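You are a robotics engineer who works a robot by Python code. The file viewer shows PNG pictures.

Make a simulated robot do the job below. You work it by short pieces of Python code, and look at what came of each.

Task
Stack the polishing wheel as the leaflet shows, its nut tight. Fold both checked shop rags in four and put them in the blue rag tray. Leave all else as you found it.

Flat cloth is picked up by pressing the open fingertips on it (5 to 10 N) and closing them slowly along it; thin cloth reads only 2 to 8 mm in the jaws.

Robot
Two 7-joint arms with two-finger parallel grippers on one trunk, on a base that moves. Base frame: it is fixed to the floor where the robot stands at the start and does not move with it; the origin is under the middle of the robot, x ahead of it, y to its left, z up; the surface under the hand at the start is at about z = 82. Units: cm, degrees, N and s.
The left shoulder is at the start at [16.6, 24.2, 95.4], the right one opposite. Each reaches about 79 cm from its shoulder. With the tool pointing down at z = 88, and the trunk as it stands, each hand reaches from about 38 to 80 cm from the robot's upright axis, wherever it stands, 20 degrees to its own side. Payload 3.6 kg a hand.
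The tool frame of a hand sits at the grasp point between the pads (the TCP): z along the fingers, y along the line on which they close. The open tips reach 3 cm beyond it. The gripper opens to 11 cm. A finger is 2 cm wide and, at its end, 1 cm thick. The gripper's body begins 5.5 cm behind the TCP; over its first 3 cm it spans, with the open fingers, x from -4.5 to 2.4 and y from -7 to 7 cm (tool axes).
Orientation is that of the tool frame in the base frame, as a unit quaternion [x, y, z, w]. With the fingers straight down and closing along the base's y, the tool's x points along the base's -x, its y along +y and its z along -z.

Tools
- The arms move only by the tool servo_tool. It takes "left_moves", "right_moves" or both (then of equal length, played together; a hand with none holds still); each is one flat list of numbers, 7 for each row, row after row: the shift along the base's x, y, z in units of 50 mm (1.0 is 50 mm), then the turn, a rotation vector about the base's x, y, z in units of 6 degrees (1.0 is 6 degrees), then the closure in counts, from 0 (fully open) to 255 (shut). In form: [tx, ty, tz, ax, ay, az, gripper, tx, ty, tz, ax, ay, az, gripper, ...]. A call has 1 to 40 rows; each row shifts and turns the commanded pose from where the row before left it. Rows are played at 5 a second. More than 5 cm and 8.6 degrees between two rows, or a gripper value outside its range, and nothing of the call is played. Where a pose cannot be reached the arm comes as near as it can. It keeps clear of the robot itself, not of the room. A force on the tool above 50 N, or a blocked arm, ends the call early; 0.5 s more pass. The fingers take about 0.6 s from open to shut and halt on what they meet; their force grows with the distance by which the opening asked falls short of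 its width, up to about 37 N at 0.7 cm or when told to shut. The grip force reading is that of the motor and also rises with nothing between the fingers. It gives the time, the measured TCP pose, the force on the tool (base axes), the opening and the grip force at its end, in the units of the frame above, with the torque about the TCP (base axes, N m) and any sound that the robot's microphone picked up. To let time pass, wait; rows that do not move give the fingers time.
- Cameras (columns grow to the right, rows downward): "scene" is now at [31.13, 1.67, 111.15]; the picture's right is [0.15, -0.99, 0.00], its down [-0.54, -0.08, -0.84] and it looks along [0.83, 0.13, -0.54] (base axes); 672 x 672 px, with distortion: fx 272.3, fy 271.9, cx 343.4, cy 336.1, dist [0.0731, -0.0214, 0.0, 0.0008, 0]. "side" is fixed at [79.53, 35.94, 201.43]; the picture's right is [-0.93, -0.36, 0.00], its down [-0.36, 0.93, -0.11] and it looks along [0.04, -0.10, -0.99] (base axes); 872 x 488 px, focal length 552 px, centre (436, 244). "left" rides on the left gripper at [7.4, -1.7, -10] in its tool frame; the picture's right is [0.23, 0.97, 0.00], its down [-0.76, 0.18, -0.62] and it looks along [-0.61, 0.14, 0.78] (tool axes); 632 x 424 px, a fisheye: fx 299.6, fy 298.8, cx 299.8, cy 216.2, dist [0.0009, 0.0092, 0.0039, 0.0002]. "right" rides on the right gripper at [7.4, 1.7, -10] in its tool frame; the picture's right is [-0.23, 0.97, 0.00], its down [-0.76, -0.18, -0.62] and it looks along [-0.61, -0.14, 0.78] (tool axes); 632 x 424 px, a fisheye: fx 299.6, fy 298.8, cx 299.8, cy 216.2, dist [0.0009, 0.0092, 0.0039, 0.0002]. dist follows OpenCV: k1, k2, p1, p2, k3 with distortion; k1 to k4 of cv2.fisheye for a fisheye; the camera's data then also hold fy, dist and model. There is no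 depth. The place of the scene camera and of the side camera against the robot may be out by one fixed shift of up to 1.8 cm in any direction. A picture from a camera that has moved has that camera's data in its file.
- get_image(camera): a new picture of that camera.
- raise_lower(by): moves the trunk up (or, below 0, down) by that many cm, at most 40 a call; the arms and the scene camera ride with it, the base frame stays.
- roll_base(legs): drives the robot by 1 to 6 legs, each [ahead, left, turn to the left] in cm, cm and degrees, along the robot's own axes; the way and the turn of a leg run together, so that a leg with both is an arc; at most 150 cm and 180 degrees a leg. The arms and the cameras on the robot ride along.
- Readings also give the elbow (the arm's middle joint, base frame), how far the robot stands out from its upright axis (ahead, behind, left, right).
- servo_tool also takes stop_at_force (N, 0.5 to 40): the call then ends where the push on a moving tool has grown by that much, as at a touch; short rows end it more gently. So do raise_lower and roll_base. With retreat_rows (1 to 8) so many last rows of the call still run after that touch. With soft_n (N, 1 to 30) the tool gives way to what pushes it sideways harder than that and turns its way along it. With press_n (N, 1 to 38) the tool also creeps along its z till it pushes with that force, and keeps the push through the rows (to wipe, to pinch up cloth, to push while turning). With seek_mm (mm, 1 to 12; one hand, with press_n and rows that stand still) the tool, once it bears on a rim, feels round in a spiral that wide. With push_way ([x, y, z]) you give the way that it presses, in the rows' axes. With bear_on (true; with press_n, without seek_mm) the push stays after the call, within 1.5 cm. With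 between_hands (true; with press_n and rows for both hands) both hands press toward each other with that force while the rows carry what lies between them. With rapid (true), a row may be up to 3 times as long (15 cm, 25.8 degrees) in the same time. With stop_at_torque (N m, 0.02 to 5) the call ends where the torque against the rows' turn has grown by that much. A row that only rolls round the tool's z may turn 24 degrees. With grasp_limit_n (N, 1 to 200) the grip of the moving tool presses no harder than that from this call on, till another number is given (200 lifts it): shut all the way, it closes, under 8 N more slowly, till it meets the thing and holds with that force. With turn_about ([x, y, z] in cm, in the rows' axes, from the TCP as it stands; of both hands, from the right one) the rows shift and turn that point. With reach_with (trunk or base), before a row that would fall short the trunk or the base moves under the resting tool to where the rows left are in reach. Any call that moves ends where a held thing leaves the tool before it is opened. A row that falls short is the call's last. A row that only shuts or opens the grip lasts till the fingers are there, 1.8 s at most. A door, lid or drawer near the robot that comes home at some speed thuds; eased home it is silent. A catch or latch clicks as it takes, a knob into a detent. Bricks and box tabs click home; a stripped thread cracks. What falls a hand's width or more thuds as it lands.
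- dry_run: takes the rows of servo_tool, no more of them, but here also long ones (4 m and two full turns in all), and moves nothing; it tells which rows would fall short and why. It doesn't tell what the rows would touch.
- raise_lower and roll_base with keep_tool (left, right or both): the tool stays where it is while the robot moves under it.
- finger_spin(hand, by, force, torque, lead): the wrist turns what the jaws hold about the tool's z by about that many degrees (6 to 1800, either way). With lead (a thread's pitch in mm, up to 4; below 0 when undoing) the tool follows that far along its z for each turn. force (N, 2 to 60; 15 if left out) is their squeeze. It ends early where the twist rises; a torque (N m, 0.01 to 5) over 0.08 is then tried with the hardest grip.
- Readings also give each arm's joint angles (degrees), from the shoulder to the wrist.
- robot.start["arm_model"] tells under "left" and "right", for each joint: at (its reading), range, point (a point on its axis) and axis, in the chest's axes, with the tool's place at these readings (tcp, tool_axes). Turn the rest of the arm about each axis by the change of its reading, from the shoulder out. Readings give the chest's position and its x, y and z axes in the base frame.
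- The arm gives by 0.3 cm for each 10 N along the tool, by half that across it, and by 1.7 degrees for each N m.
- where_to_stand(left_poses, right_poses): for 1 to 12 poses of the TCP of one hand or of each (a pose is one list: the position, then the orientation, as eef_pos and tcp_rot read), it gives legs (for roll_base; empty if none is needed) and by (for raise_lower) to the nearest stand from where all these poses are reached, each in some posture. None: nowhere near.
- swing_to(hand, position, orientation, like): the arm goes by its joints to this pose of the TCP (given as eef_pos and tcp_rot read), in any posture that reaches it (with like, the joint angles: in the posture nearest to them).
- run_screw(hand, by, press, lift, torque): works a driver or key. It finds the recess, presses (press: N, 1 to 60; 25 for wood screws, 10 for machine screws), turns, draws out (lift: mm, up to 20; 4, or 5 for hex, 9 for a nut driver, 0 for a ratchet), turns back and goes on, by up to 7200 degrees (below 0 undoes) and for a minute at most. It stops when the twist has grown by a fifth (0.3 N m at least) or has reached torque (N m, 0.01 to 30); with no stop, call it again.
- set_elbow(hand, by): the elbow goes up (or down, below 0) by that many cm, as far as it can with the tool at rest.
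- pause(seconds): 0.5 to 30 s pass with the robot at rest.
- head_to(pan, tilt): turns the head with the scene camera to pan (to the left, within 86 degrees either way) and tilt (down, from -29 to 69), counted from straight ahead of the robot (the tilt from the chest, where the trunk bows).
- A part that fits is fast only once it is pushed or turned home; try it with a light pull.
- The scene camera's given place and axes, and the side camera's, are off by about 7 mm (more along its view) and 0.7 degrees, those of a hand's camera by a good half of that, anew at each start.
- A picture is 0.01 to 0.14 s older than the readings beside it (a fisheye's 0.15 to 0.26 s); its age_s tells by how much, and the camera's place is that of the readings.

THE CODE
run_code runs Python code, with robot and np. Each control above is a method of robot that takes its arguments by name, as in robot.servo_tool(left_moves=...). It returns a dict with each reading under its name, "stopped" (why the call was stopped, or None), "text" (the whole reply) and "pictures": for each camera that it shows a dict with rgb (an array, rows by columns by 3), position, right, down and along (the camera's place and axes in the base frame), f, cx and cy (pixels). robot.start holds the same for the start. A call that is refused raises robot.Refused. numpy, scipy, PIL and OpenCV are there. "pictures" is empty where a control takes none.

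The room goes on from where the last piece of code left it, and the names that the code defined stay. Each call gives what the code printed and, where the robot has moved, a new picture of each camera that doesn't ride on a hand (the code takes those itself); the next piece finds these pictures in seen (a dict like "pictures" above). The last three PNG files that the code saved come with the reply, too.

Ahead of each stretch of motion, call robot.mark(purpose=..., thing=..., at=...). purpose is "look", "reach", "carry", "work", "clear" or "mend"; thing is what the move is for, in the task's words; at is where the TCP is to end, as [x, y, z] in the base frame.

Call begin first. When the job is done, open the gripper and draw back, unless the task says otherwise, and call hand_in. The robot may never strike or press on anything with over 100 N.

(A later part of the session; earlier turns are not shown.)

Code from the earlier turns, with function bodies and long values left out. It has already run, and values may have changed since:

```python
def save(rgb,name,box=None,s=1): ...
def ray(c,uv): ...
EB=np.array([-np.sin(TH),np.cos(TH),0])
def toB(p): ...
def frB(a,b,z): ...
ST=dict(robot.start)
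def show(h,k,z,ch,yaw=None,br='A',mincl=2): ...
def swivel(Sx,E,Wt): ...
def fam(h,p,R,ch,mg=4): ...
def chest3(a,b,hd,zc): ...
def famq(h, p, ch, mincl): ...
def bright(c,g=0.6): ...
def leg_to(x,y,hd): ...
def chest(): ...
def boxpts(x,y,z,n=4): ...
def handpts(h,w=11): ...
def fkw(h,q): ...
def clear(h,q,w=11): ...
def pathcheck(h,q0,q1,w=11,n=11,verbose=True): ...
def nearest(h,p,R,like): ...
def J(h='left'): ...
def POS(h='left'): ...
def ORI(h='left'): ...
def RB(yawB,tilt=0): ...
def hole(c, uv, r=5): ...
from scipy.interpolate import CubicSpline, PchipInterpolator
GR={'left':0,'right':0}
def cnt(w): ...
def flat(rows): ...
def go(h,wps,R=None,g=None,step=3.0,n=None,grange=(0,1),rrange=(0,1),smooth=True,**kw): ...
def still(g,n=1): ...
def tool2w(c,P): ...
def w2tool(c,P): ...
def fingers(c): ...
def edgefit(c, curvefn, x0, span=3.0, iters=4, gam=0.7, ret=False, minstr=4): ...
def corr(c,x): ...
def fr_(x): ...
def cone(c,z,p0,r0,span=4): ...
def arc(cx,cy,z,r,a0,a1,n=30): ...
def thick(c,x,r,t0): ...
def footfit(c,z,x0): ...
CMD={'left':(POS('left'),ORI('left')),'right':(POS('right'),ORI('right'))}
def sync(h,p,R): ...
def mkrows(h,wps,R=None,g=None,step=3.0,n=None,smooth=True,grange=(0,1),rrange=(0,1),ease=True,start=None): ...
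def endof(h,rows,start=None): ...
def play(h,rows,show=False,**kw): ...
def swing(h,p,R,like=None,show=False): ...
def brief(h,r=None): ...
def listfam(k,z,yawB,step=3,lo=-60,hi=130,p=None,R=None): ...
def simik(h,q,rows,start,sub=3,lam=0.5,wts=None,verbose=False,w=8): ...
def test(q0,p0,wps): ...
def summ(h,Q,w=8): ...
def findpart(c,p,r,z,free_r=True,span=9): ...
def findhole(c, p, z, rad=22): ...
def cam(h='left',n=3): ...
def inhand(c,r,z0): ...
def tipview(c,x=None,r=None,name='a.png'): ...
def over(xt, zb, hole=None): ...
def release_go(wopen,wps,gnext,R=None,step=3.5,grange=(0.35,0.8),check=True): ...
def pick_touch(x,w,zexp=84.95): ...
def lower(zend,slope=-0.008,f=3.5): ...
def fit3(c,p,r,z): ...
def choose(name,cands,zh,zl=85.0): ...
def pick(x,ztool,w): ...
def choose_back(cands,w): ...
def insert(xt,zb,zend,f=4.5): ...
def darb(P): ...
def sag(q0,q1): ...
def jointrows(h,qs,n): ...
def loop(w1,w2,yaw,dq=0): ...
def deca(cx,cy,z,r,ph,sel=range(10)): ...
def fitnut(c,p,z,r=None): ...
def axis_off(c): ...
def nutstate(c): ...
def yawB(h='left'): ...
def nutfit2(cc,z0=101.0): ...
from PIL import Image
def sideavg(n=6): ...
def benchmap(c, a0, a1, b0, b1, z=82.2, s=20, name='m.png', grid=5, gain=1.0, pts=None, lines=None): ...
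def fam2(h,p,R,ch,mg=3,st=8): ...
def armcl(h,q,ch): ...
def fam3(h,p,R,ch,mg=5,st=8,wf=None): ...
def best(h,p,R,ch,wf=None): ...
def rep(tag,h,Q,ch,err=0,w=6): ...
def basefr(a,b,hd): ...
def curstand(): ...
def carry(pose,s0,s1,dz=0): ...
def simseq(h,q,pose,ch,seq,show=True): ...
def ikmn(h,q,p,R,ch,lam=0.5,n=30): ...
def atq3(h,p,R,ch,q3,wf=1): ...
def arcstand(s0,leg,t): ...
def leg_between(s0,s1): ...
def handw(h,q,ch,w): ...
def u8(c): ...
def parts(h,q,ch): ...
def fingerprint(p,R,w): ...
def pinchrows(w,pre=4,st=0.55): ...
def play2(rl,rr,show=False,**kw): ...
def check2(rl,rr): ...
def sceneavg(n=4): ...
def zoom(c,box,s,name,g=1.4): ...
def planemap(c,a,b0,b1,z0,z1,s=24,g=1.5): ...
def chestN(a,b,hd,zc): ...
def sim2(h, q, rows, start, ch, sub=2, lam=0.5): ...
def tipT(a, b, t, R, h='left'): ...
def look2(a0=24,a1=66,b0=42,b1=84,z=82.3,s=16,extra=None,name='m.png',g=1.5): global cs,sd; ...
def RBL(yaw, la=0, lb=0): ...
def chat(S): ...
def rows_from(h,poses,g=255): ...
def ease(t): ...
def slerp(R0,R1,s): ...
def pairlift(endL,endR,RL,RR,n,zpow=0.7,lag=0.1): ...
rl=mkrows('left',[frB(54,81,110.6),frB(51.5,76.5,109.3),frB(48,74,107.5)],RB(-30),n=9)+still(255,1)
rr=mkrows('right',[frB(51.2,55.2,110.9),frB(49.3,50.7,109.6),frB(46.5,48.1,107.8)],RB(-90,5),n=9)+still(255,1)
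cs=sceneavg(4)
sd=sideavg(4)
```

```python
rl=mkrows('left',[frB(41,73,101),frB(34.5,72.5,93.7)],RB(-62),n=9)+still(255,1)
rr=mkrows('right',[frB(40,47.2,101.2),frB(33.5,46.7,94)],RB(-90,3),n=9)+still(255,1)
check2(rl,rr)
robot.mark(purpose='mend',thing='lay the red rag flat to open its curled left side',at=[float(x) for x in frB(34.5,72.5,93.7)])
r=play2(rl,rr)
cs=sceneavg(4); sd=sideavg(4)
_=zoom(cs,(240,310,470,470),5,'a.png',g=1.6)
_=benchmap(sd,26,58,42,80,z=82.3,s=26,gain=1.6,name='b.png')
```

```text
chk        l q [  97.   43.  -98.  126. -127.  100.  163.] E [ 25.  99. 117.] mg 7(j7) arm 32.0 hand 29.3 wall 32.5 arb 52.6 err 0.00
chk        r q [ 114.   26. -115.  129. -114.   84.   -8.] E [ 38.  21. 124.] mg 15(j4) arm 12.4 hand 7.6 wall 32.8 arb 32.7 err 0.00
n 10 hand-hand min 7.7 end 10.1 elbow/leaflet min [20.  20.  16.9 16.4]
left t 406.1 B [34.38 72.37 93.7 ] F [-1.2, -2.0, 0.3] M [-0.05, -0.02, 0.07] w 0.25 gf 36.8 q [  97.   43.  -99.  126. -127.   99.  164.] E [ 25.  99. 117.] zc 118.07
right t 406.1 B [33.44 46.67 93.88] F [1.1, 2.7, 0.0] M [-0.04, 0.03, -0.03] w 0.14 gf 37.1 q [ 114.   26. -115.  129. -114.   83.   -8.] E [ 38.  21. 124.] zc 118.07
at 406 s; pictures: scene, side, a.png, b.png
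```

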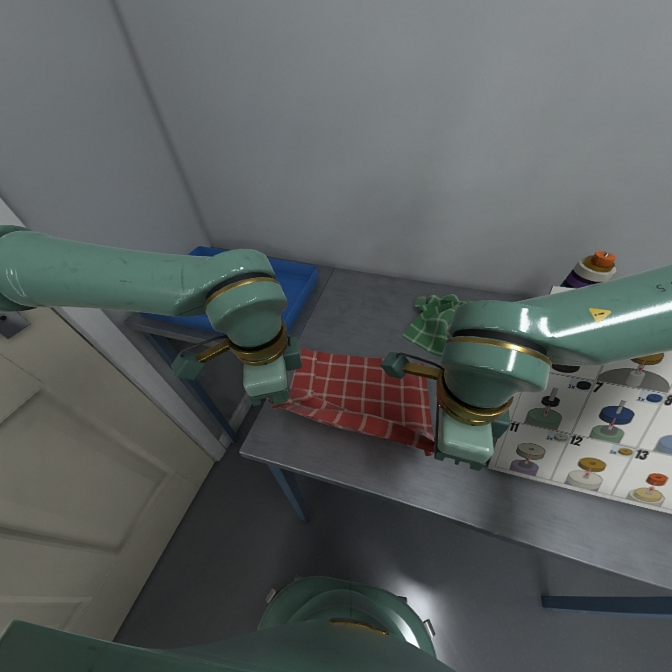

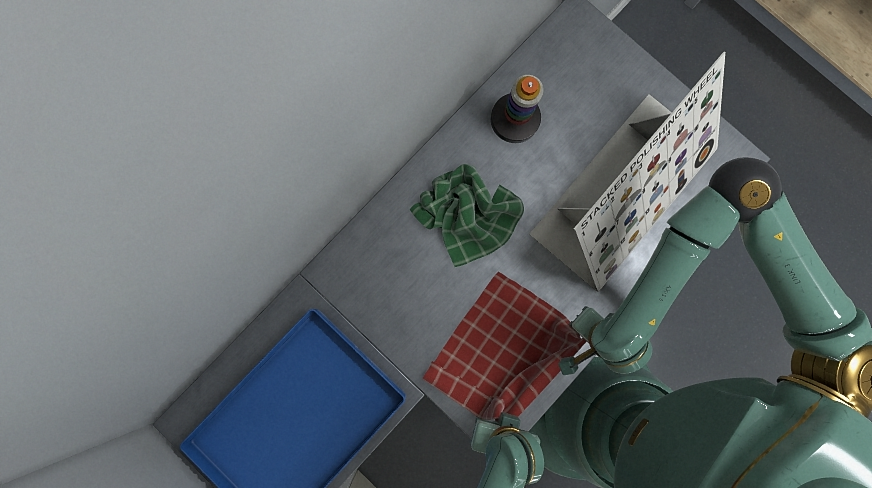

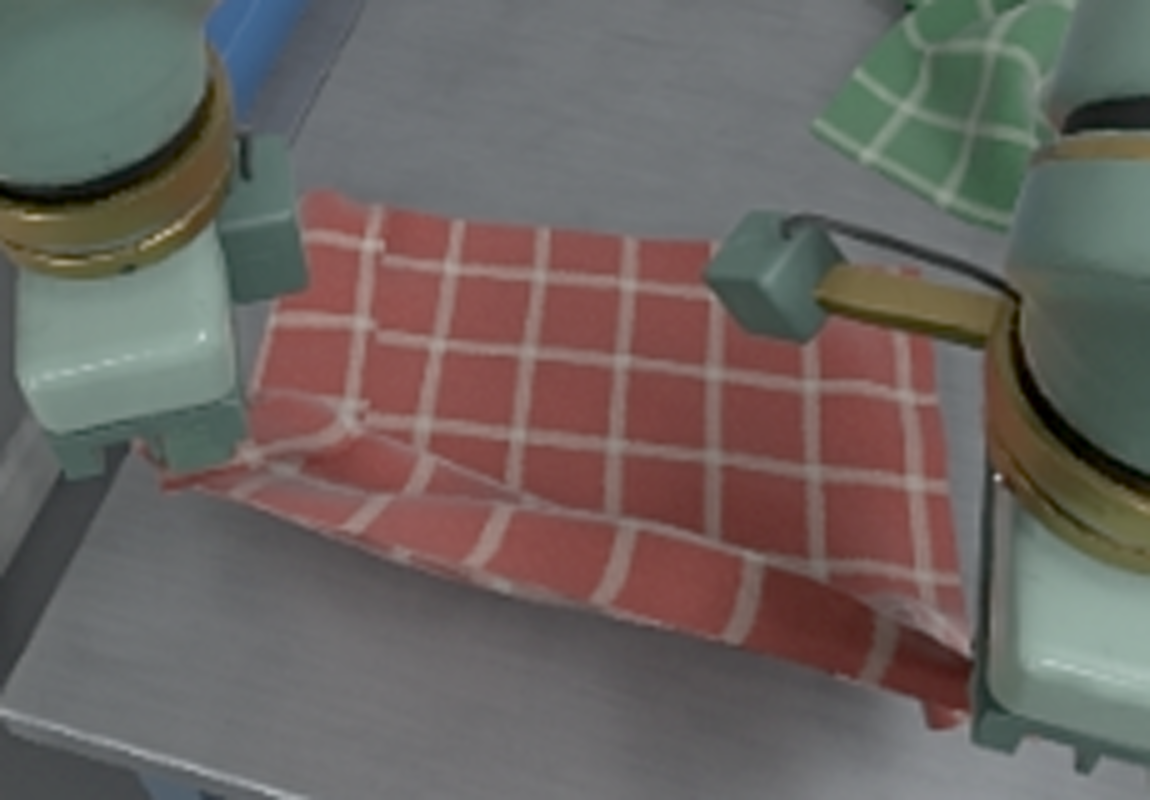

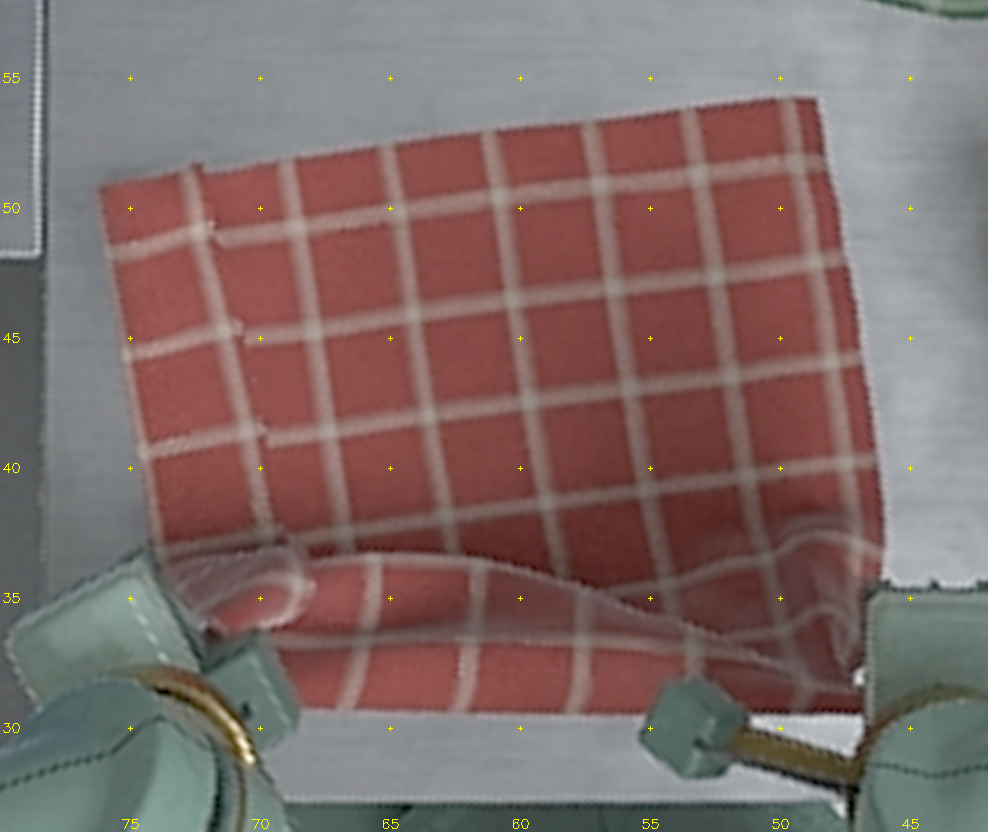

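```python
w=4.0
rl=mkrows('left',[frB(30.6,72.0,88.6)],RB(-80),n=4)+still(cnt(w),2)
rr=mkrows('right',[frB(30.2,46.6,88.9)],RB(-86),n=4)+still(cnt(w),2)
pl=endof('left',rl); pr=endof('right',rr); GR['left']=GR['right']=cnt(w)
rl+=mkrows('left',[frB(31.5,72.3,93),frB(42,70,96),frB(50.5,64.7,90.5)],RB(-173),n=15,start=pl)
rr+=mkrows('right',[frB(30.5,46.5,93),frB(31,52,96)],RB(-150),n=12,start=pr)
GR['left']=GR['right']=255
print([(round(max(np.linalg.norm(x[3:6])*6 for x in k),1)) for k in(rl,rr)]); check2(rl,rr)
robot.mark(purpose='reach',thing='red rag, far end of its midline',at=[float(x) for x in frB(50.5,64.7,85)])
r=play2(rl+still(cnt(w),1),rr)
cs=sceneavg(4); sd=sideavg(4); cL8=cam('left')
ims=[benchmap(u8(k),22,58,42,82,z=82.1,s=17,gain=1.6,name=None) for k in(sd,cs)]
Image.fromarray(np.hstack(ims)).save('a.png')
_=benchmap(u8(cL8),42,58,54,76,z=82.1,s=36,gain=1.6,grid=2,name='b.png',lines=fingerprint(POS('left'),ORI('left'),w))
```

```text
[np.float64(7.7), np.float64(6.6)]
chk        l q [ 101.   14. -110.   79. -108.   85.   39.] E [ 33.  86. 118.] mg 10(j7) arm 20.8 hand 19.7 wall 24.9 arb 39.4 err 0.00
chk        r q [ 105.   20. -102.  127. -119.   94.   55.] E [ 39.  25. 121.] mg 9(j4) arm 10.2 hand 8.0 wall 43.6 arb 38.8 err 0.00
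n 21 hand-hand min 7.5 end 8.3 elbow/leaflet min [16.7 16.7 14.7 14.7]
left t 411.0 B [50.45 64.54 90.47] F [-0.3, 0.0, 0.1] M [0.0, -0.04, 0.0] w 3.92 gf 0.0 q [ 102.   14. -110.   79. -108.   86.   39.] E [ 33.  86. 118.] zc 117.84
right t 411.0 B [30.99 51.99 95.9 ] F [0.3, 0.8, 0.0] M [-0.11, 0.04, -0.01] w 3.96 gf 0.1 q [ 106.   20. -102.  127. -118.   94.   55.] E [ 39.  25. 121.] zc 117.84
at 411 s; pictures: scene, side, a.png, b.png
```

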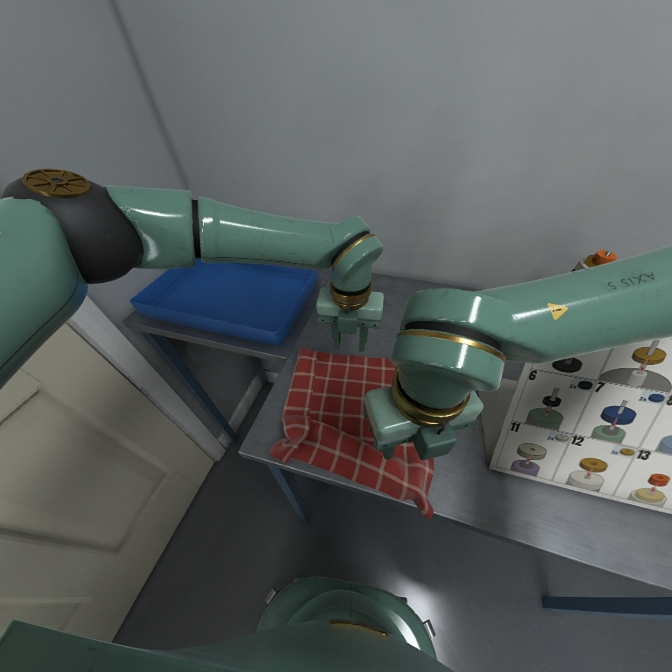

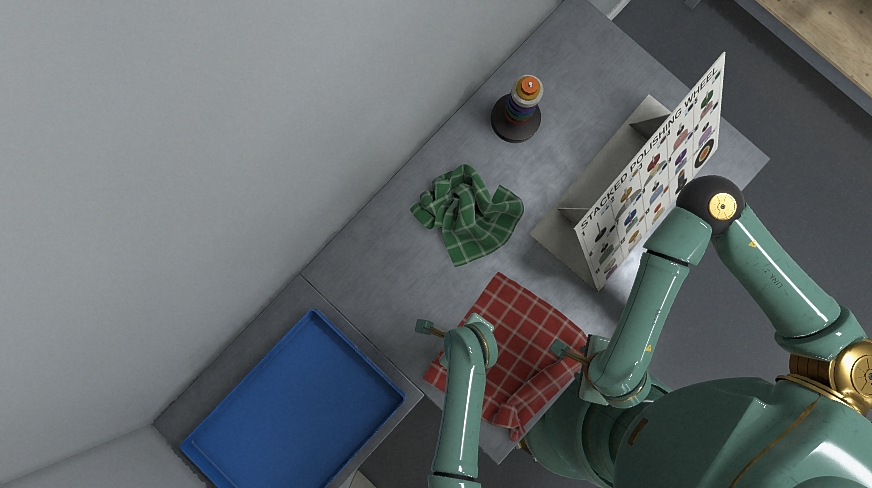

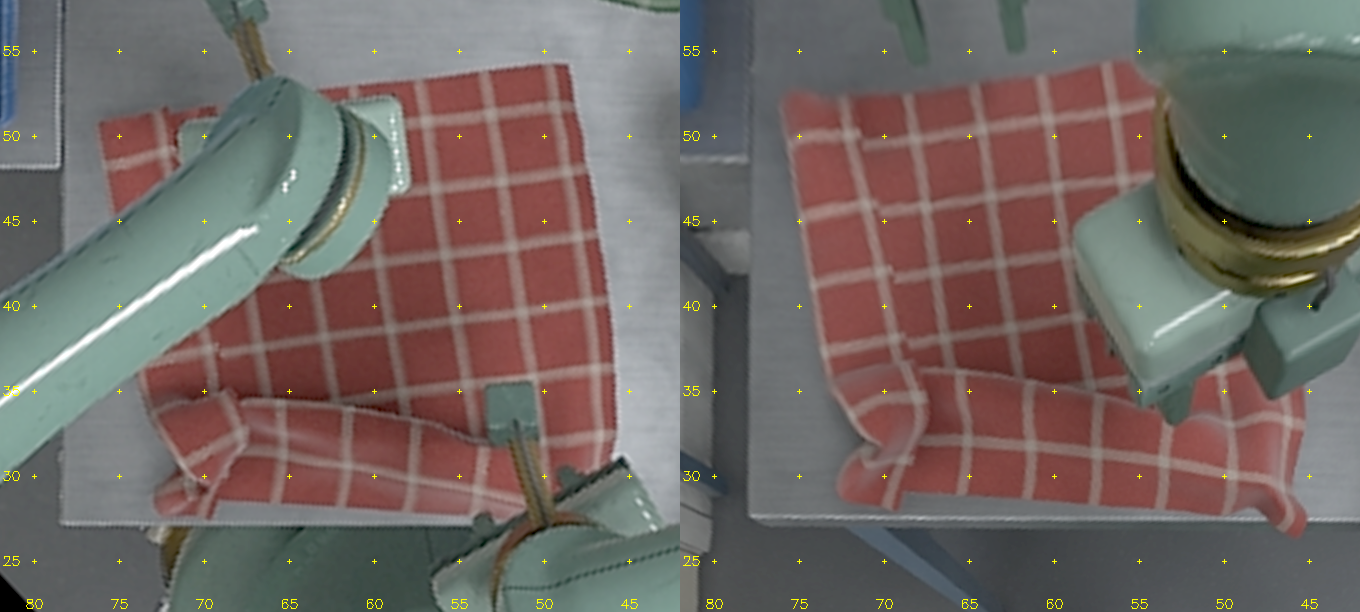

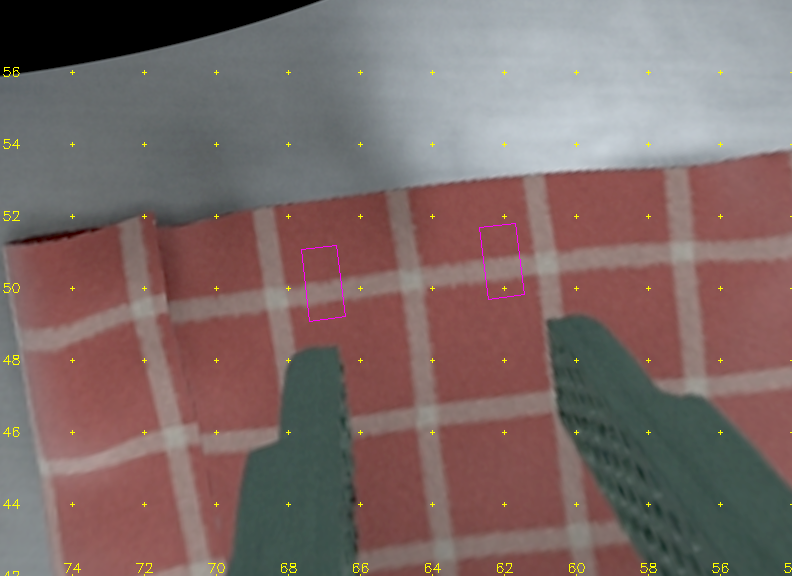

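```python
w=3.6
r=play('left',mkrows('left',[frB(51.45,64.55,85.45)],RB(-172),g=cnt(w),step=1.7,grange=(0,0.2)))
robot.mark(purpose='work',thing='pinch the red rag at the far end of its midline',at=[float(x) for x in frB(51.45,64.55,84.9)])
r=play('left',pinchrows(w),press_n=6)
if ST['left_grip_width']>0.1:
    rl=mkrows('left',[frB(53,64.8,86.6),frB(58,65.3,87.5)],RB(-172),n=6)+still(255,1); check2(rl,[])
    robot.mark(purpose='work',thing='draw the red rag back from the bench edge',at=[float(x) for x in frB(58,65.3,87.5)])
    r=play('left',rl)
cs=sceneavg(4); sd=sideavg(4); cR8=cam('right')
ims=[benchmap(u8(k),24,62,42,82,z=82.1,s=17,gain=1.6,name=None) for k in(sd,cs)]
Image.fromarray(np.hstack(ims)).save('a.png')
save(cR8['rgb'],'hr.png',s=1.5)
```

```text
left t 412.2 B [51.38 64.49 85.44] F [-0.5, 0.1, 0.4] M [0.0, -0.07, 0.01] w 3.64 gf 0.0 q [  96.   11. -111.   72. -110.   81.   38.] E [ 33.  84. 115.] zc 117.84
left t 416.0 B [51.34 64.41 84.96] F [0.1, -0.4, 6.3] M [-0.01, -0.05, 0.0] w 0.18 gf 37.1 q [  95.   11. -111.   72. -110.   80.   39.] E [ 33.  84. 114.] zc 117.84
chk        l q [  95.    1. -110.   45. -104.   87.   18.] E [ 34.  79. 114.] mg 24(j2) arm 21.1 hand 20.6 wall 17.2 arb 37.0 err 0.00
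chk        r q [ 106.   20. -102.  127. -118.   93.   55.] E [ 39.  25. 121.] mg 17(j4) arm 11.3 hand 12.8 wall 43.5 arb 43.0 err 0.00
n 7 hand-hand min 9.9 end 15.6 elbow/leaflet min [16.8 16.8 15.9 15.9]
left t 417.6 B [58.02 65.41 87.28] F [-0.3, -0.1, 0.3] M [0.02, -0.03, 0.0] w 0.18 gf 36.5 q [  95.    2. -110.   45. -104.   87.   18.] E [ 34.  79. 114.] zc 117.84
at 418 s; pictures: scene, side, a.png, hr.png
```

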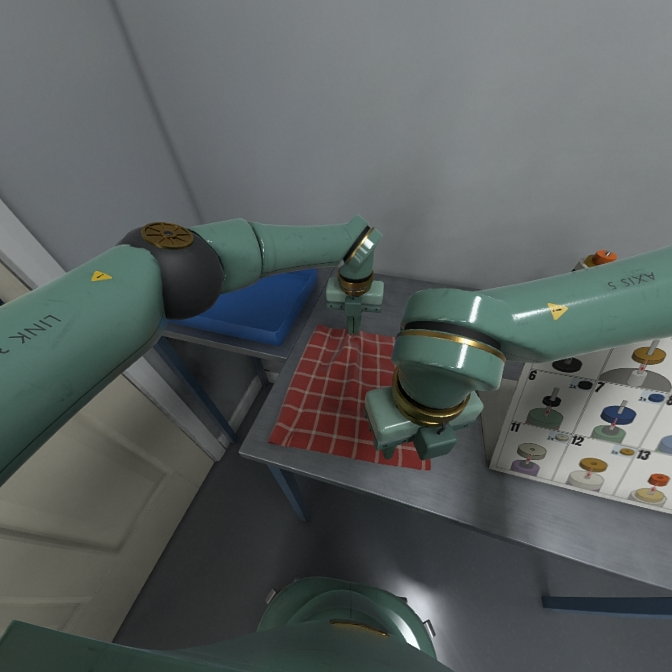

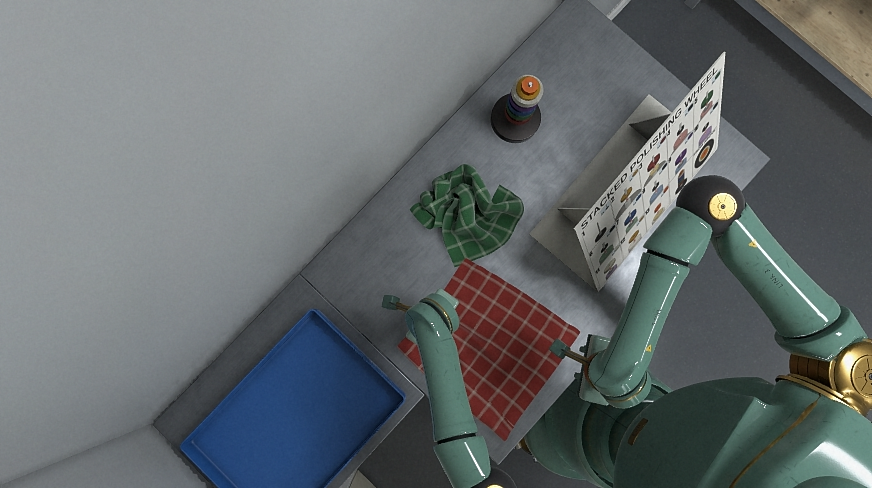

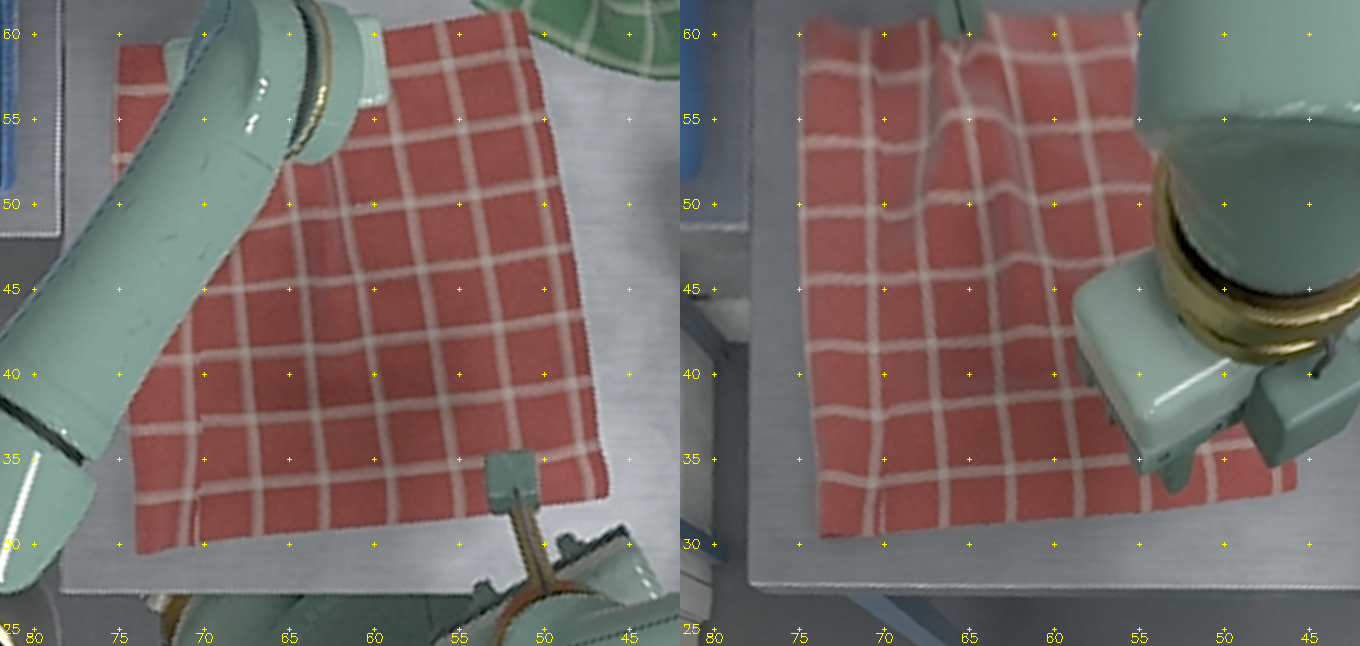

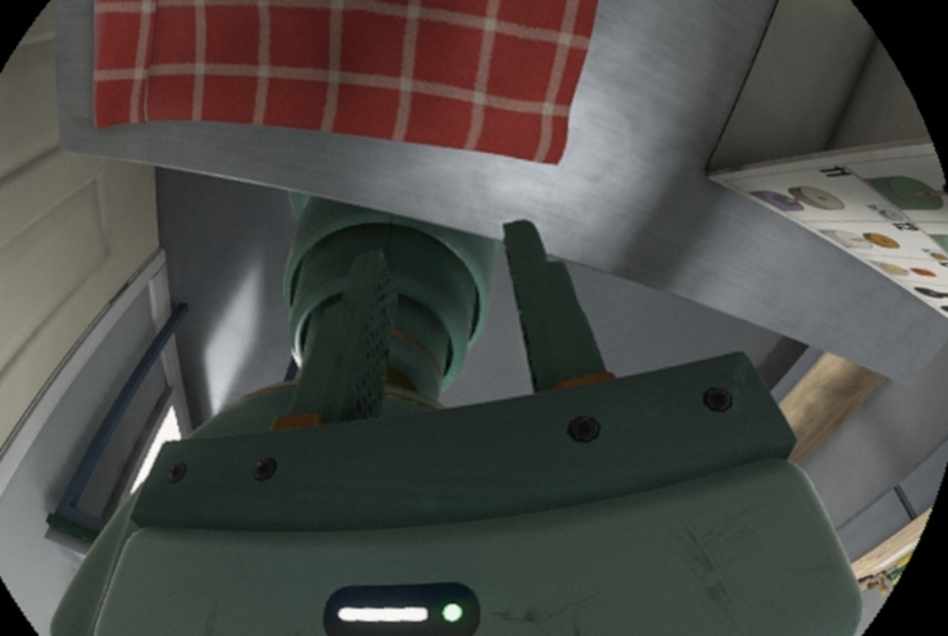

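```python
w=3.6; Rg=RB(-175)
rr=mkrows('right',[frB(32,61,92),frB(32.0,62.8,88.3)],Rg,g=cnt(w),n=7,grange=(0,0.15))+still(cnt(w),1); check2([],rr)
robot.mark(purpose='reach',thing='red rag, near end of its midline',at=[float(x) for x in frB(32,62.8,85.2)])
r=play('right',rr)
cR9=cam('right')
_=benchmap(u8(cR9),27,40,52,74,z=82.35,s=40,gain=1.4,grid=2,lines=fingerprint(POS('right'),ORI('right'),w))
```

```text
chk        l q [  95.    2. -110.   45. -104.   87.   18.] E [ 34.  79. 114.] mg 25(j2) arm 22.8 hand 23.0 wall 17.2 arb 37.1 err 0.00
chk        r q [  94.    1. -104.  103. -126.   92.   78.] E [ 39.  36. 114.] mg 20(j4) arm 7.1 hand 13.8 wall 42.6 arb 43.7 err 0.00
n 8 hand-hand min 11.7 end 11.7 elbow/leaflet min [12.6 12.6 12.3 13.7]
right t 419.4 B [31.93 62.8  88.17] F [0.2, 0.7, 0.0] M [-0.1, 0.02, 0.0] w 3.64 gf 0.1 q [  94.    0. -104.  102. -126.   92.   78.] E [ 39.  36. 114.] zc 117.84
at 419 s; pictures: scene, side, m.png
```

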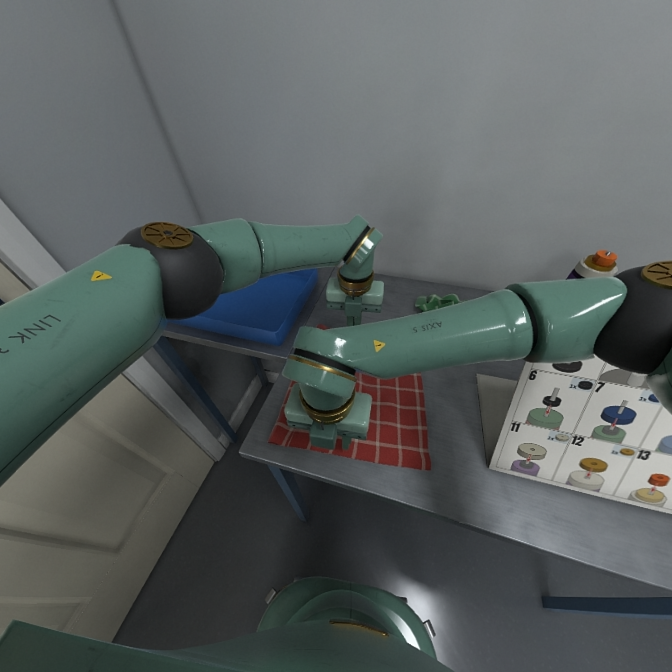

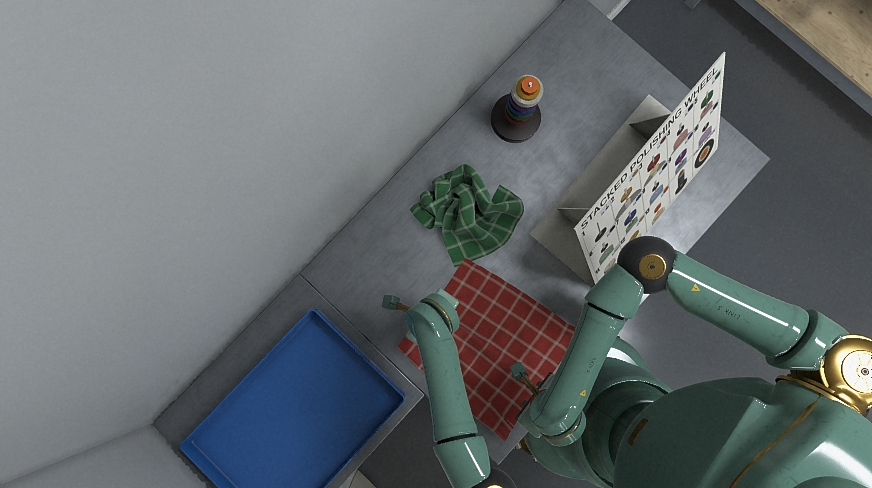

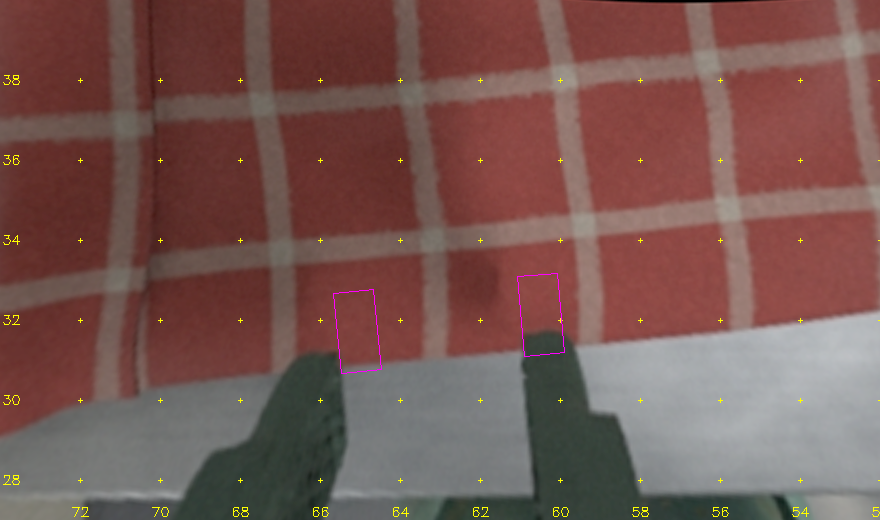

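```python
r=play('right',mkrows('right',[frB(32.3,62.95,85.75)],Rg,step=1.4))
robot.mark(purpose='work',thing='pinch the red rag at the near end of its midline',at=[float(x) for x in frB(32.3,62.95,85.2)])
r=play('right',pinchrows(w),press_n=6)
assert ST['right_grip_width']>0.1
rl,rr=pairlift((32,76.2,103.4),(32,50.4,103.7),RB(-88),RB(-90),18,zpow=0.45,lag=0.25)
print([ (round(max(np.linalg.norm(x[3:6])*6 for x in k),1),round(max(np.linalg.norm(x[:3])*5 for x in k),1)) for k in(rl,rr)])
for i in range(0,19,3): print(toB(endof('left',rl[:i])[0]).round(0),toB(endof('right',rr[:i])[0]).round(0))
rl+=still(255,3); rr+=still(255,3); check2(rl,rr)
robot.mark(purpose='work',thing='fold the red rag in half by lifting its midline',at=[float(x) for x in frB(32,76.2,103.4)])
r=play2(rl,rr)
cs=sceneavg(4); sd=sideavg(4); cR8=cam('right'); cL8=cam('left')
_=zoom(cs,(200,330,470,500),4,'a.png',g=1.6)
_=zoom(sd,(450,320,630,488),5,'b.png',g=1.7)
Image.fromarray(np.hstack([zoom(cR8,(160,0,420,220),2.5,None,g=1.6),zoom(cL8,(170,0,430,220),2.5,None,g=1.8)])).save('c.png')
```

```text
right t 420.5 B [32.26 62.95 85.66] F [0.2, 0.5, 0.1] M [-0.07, 0.02, 0.0] w 3.64 gf 0.2 q [  91.   -0. -106.  100. -128.   90.   78.] E [ 39.  36. 112.] zc 117.84
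right t 423.2 B [32.26 62.95 85.3 ] F [0.8, 1.5, 6.1] M [-0.06, 0.01, -0.01] w 0.22 gf 36.3 q [  91.    0. -107.  100. -128.   90.   78.] E [ 39.  36. 112.] zc 117.84
[(np.float64(7.4), np.float64(2.7)), (np.float64(7.5), np.float64(2.0))]
[58. 65. 87.] [32. 63. 85.]
[58. 66. 91.] [32. 62. 90.]
[56. 68. 96.] [31. 61. 95.]
[ 52.  71. 100.] [ 30.  57. 100.]
[ 46.  74. 102.] [ 30.  54. 102.]
[ 38.  76. 103.] [ 31.  51. 104.]
[ 32.  76. 103.] [ 32.  50. 104.]
chk        l q [ 118.   52. -101.  132. -111.  103.  131.] E [ 20. 103. 124.] mg 12(j4) arm 22.9 hand 22.5 wall 17.2 arb 37.2 err 0.00
chk        r q [ 119.   25.  -98.  127. -104.   95.  -12.] E [ 38.  22. 127.] mg 16(j4) arm 6.8 hand 14.4 wall 42.7 arb 42.6 err 0.00
n 21 hand-hand min 11.4 end 11.4 elbow/leaflet min [12.3 12.3 11.9 13.3]
left t 427.5 B [ 31.98  76.18 103.45] F [-0.3, -0.1, 0.1] M [0.0, -0.03, -0.04] w 0.18 gf 36.2 q [ 117.   52. -100.  132. -111.  104.  131.] E [ 20. 103. 124.] zc 117.84
right t 427.5 B [ 32.    50.36 103.51] F [0.2, 1.0, -0.2] M [-0.11, 0.01, -0.04] w 0.18 gf 36.9 q [ 119.   25.  -98.  127. -104.   95.  -12.] E [ 38.  22. 127.] zc 117.84
at 429 s; pictures: scene, side, a.png, b.png, c.png
```

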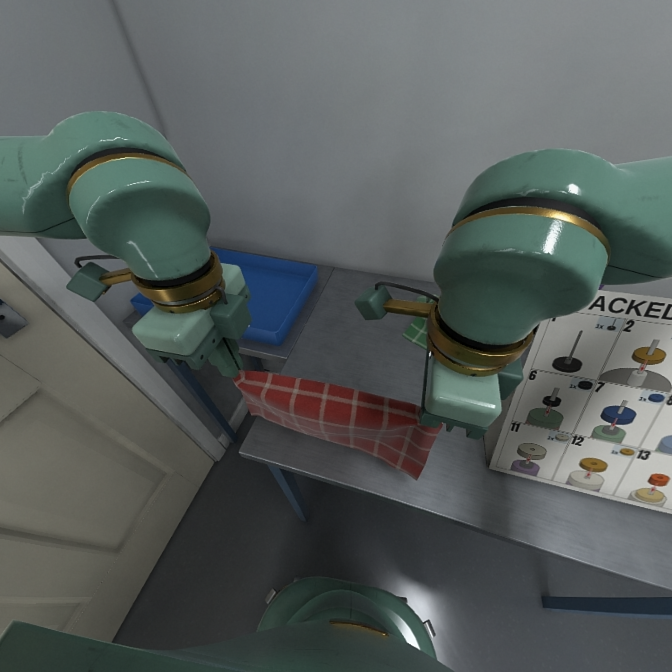

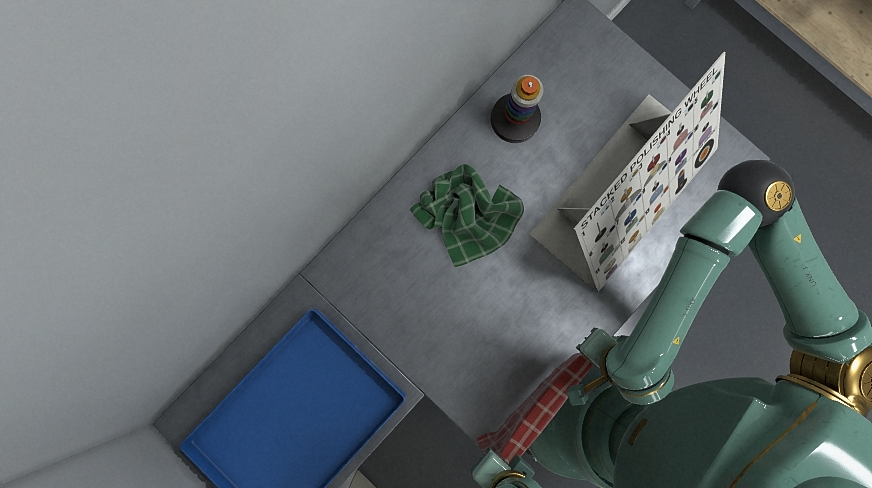

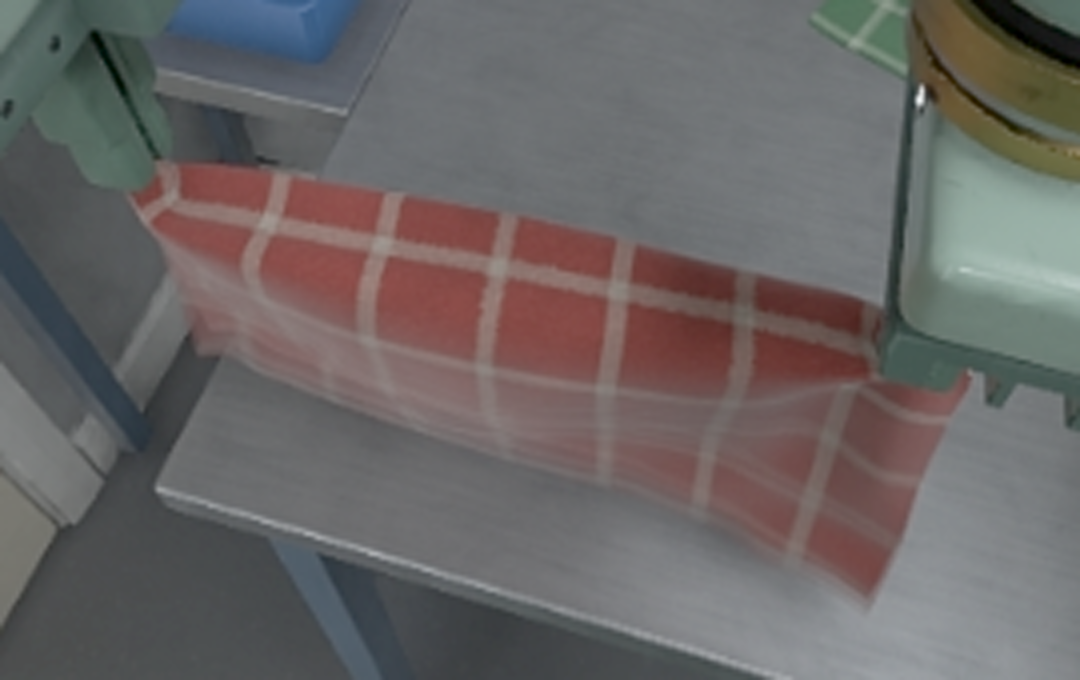

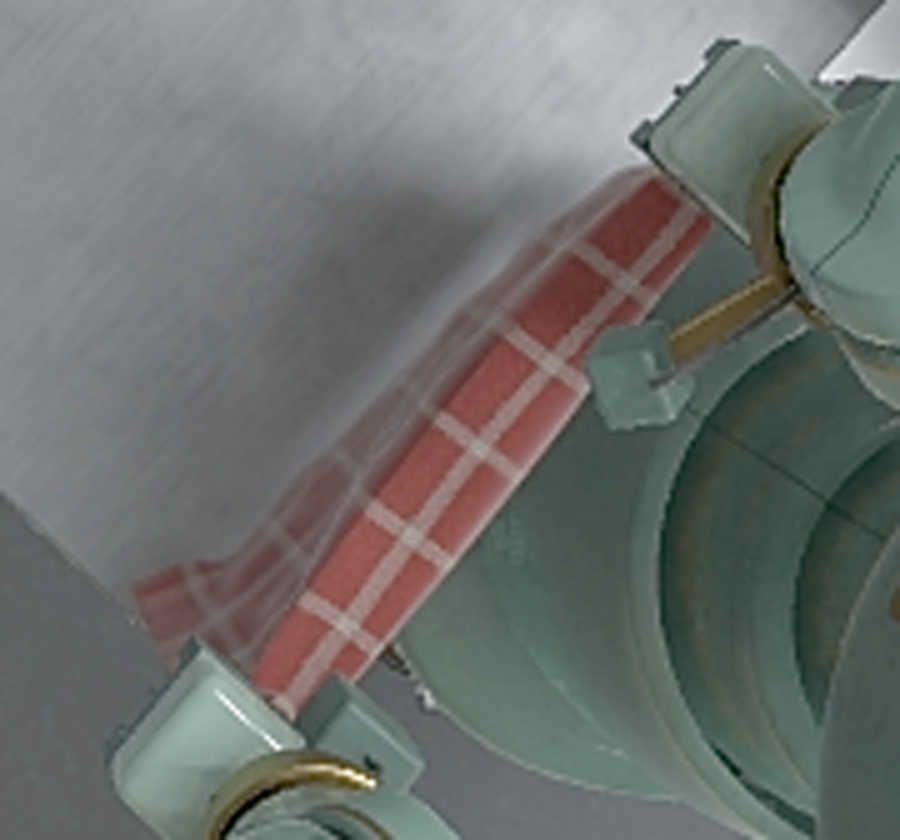

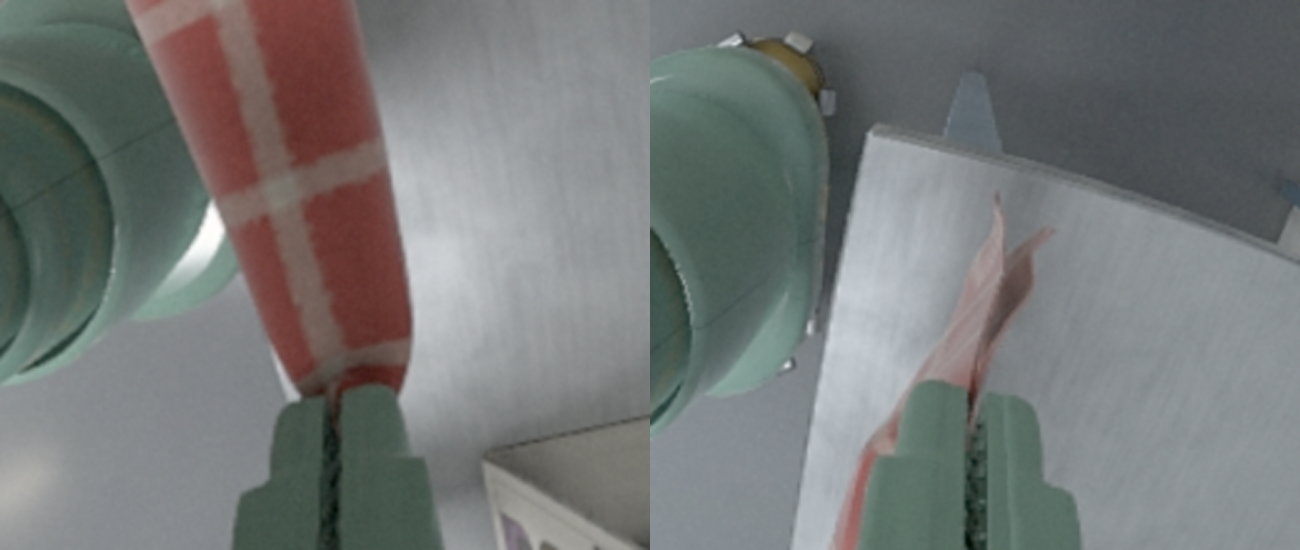

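```python
def pathposes(h,pts,b,R1,n,rr=(0,1)):
    # fingertip path (a,t) at fixed b (or b0..b1), orientation turning to R1
    p0,R0=CMD[h]; tip0=toB(p0+3*R0.as_matrix()[:,2]); z0=81.9+(0.35 if h=='right' else 0)
    P=np.array([tip0]+[[x[0],b if len(x)==2 else x[1],z0+x[-1]] for x in pts],float)
    d=np.r_[0,np.cumsum(np.linalg.norm(np.diff(P,axis=0),axis=1))]; f=PchipInterpolator(d/d[-1],P); out=[]
    for i in range(1,n+1):
        s=ease(i/n); R=slerp(R0,R1,np.clip((s-rr[0])/(rr[1]-rr[0]),0,1)); out.append((frB(*f(s))-3*R.as_matrix()[:,2],R))
    return out
pts=[(33.5,15.2),(39,13),(45,9.5),(50.5,5.5),(54.5,2.2)]
rl=rows_from('left',pathposes('left',pts,76.1,RB(-90),16))+still(255,1)
rr=rows_from('right',pathposes('right',pts,50.3,RB(-90,20),16,(0.1,0.9)))+still(255,1)
check2(rl,rr)
Q,_,_=sim2('right',J('right'),rr,CMD['right'],chest()); print([parts('right',q,chest()).min() for q in Q])
```

```text
chk        l q [  95.   23. -105.   68. -112.   86.  103.] E [ 31.  91. 115.] mg 12(j4) arm 32.3 hand 33.9 wall 23.8 arb 50.8 err 0.00
chk        r q [ 100.   -1. -122.   57. -110.   98.  -57.] E [ 39.  36. 117.] mg 17(j4) arm 3.8 hand 9.7 wall 23.7 arb 29.3 err 0.00
n 17 hand-hand min 6.1 end 6.1 elbow/leaflet min [14.  14.   8.3  8.3]
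[np.float64(21.2), np.float64(20.1), np.float64(19.2), np.float64(18.2), np.float64(17.2), np.float64(16.1), np.float64(15.0), np.float64(13.8), np.float64(12.8), np.float64(11.8), np.float64(11.0), np.float64(10.4), np.float64(9.8), np.float64(9.4), np.float64(8.8), np.float64(8.4), np.float64(8.3)]
at 429 s; pictures: none, as the robot has not moved
```

```python
robot.mark(purpose='work',thing='lay the halved red rag down',at=[float(x) for x in endof('left',rl)[0]])
r=play2(rl,rr); print(parts('right',J('right'),chest()))
cs=sceneavg(4); sd=sideavg(4)
ims=[benchmap(u8(k),30,60,44,82,z=82.3,s=18,gain=1.6,name=None) for k in(sd,cs)]
Image.fromarray(np.hstack(ims)).save('a.png')
```

```text
left t 432.6 B [54.48 76.05 87.08] F [-0.5, 0.0, 0.5] M [-0.01, -0.05, -0.04] w 0.18 gf 36.7 q [  94.   23. -105.   67. -112.   87.  102.] E [ 31.  90. 115.] zc 118.01
right t 432.6 B [54.52 51.3  87.07] F [0.3, 0.8, -0.1] M [-0.08, 0.03, -0.04] w 0.18 gf 37.0 q [ 100.   -2. -124.   57. -108.   97.  -56.] E [ 39.  36. 117.] zc 118.01
[14.3 14.3  8.7  8.7]
at 433 s; pictures: scene, side, a.png
```

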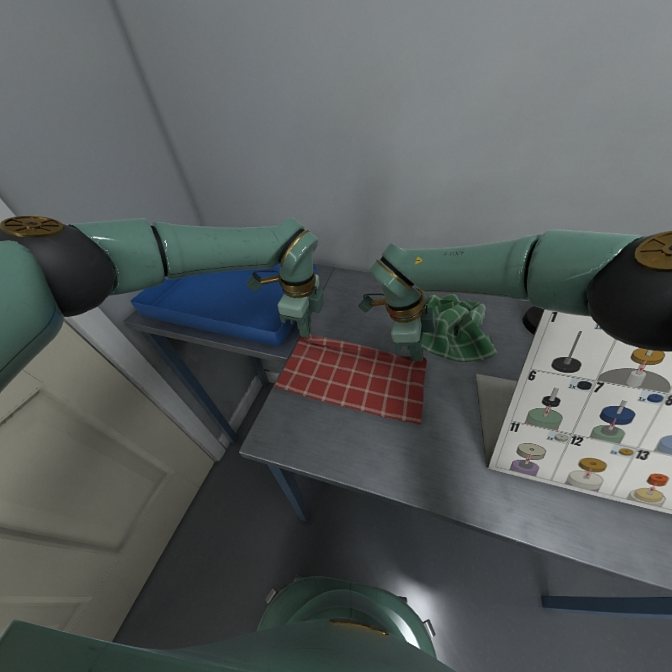

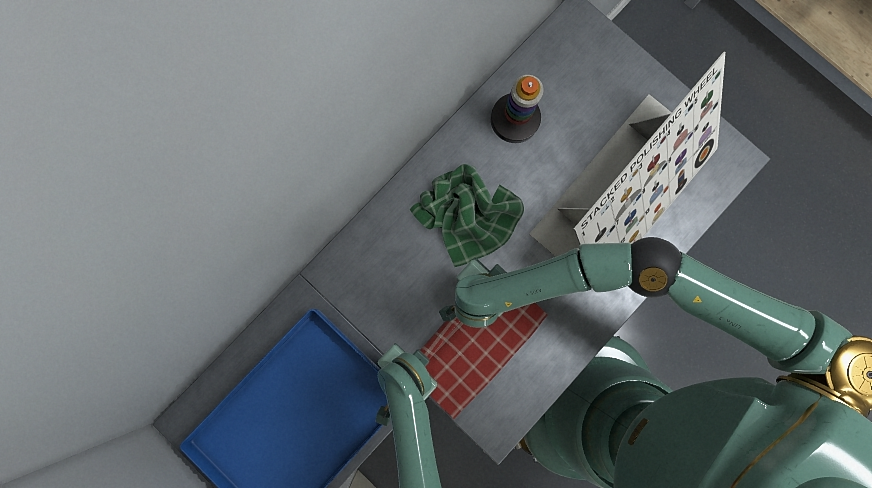

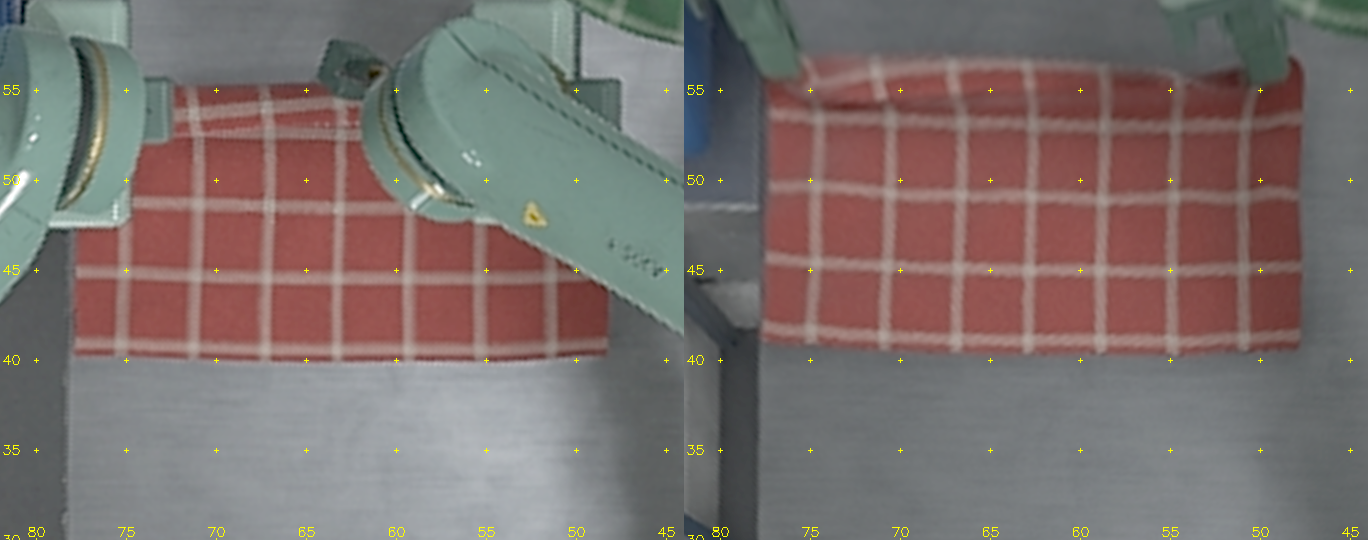

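```python
sd=sideavg(6); cs=sceneavg(4)
ims=[benchmap(u8(k),44,88,76,126,z=z,s=13,gain=1.7,name=None) for k,z in((sd,82.2),(sd,86.5))]
ims2=[benchmap(u8(k),44,88,76,126,z=z,s=13,gain=1.7,name=None) for k,z in((cs,82.2),(cs,86.5))]
Image.fromarray(np.vstack([np.hstack(ims),np.hstack(ims2)])).save('a.png')
c0=dict(robot.start['pictures']['left'])
_=zoom(c0,(500,320,632,424),5,'b.png',g=1.5)
print(toB(c0['position']))
for uv in[(543,378),(566,382),(598,362)]:
    d=ray(c0,uv)[0]; 
    for bb in(121,116): t=(bb-toB(c0['position'])[1])/(d@EB); print(uv,bb,toB(c0['position']+t*d).round(0))
d=ray(cs,(12,322))[0]; t=(121-toB(cs['position'])[1])/(d@EB); print(toB(cs['position']+t*d))
```

```text
[ 20.98  45.82 111.15]
(543, 378) 121 [ 35. 121.  98.]
(543, 378) 116 [ 34. 116.  99.]
(566, 382) 121 [ 31. 121. 102.]
(566, 382) 116 [ 30. 116. 102.]
(598, 362) 121 [ 23. 121. 102.]
(598, 362) 116 [ 23. 116. 102.]
[ 34.91 121.    95.59]
at 433 s; pictures: a.png, b.png
```

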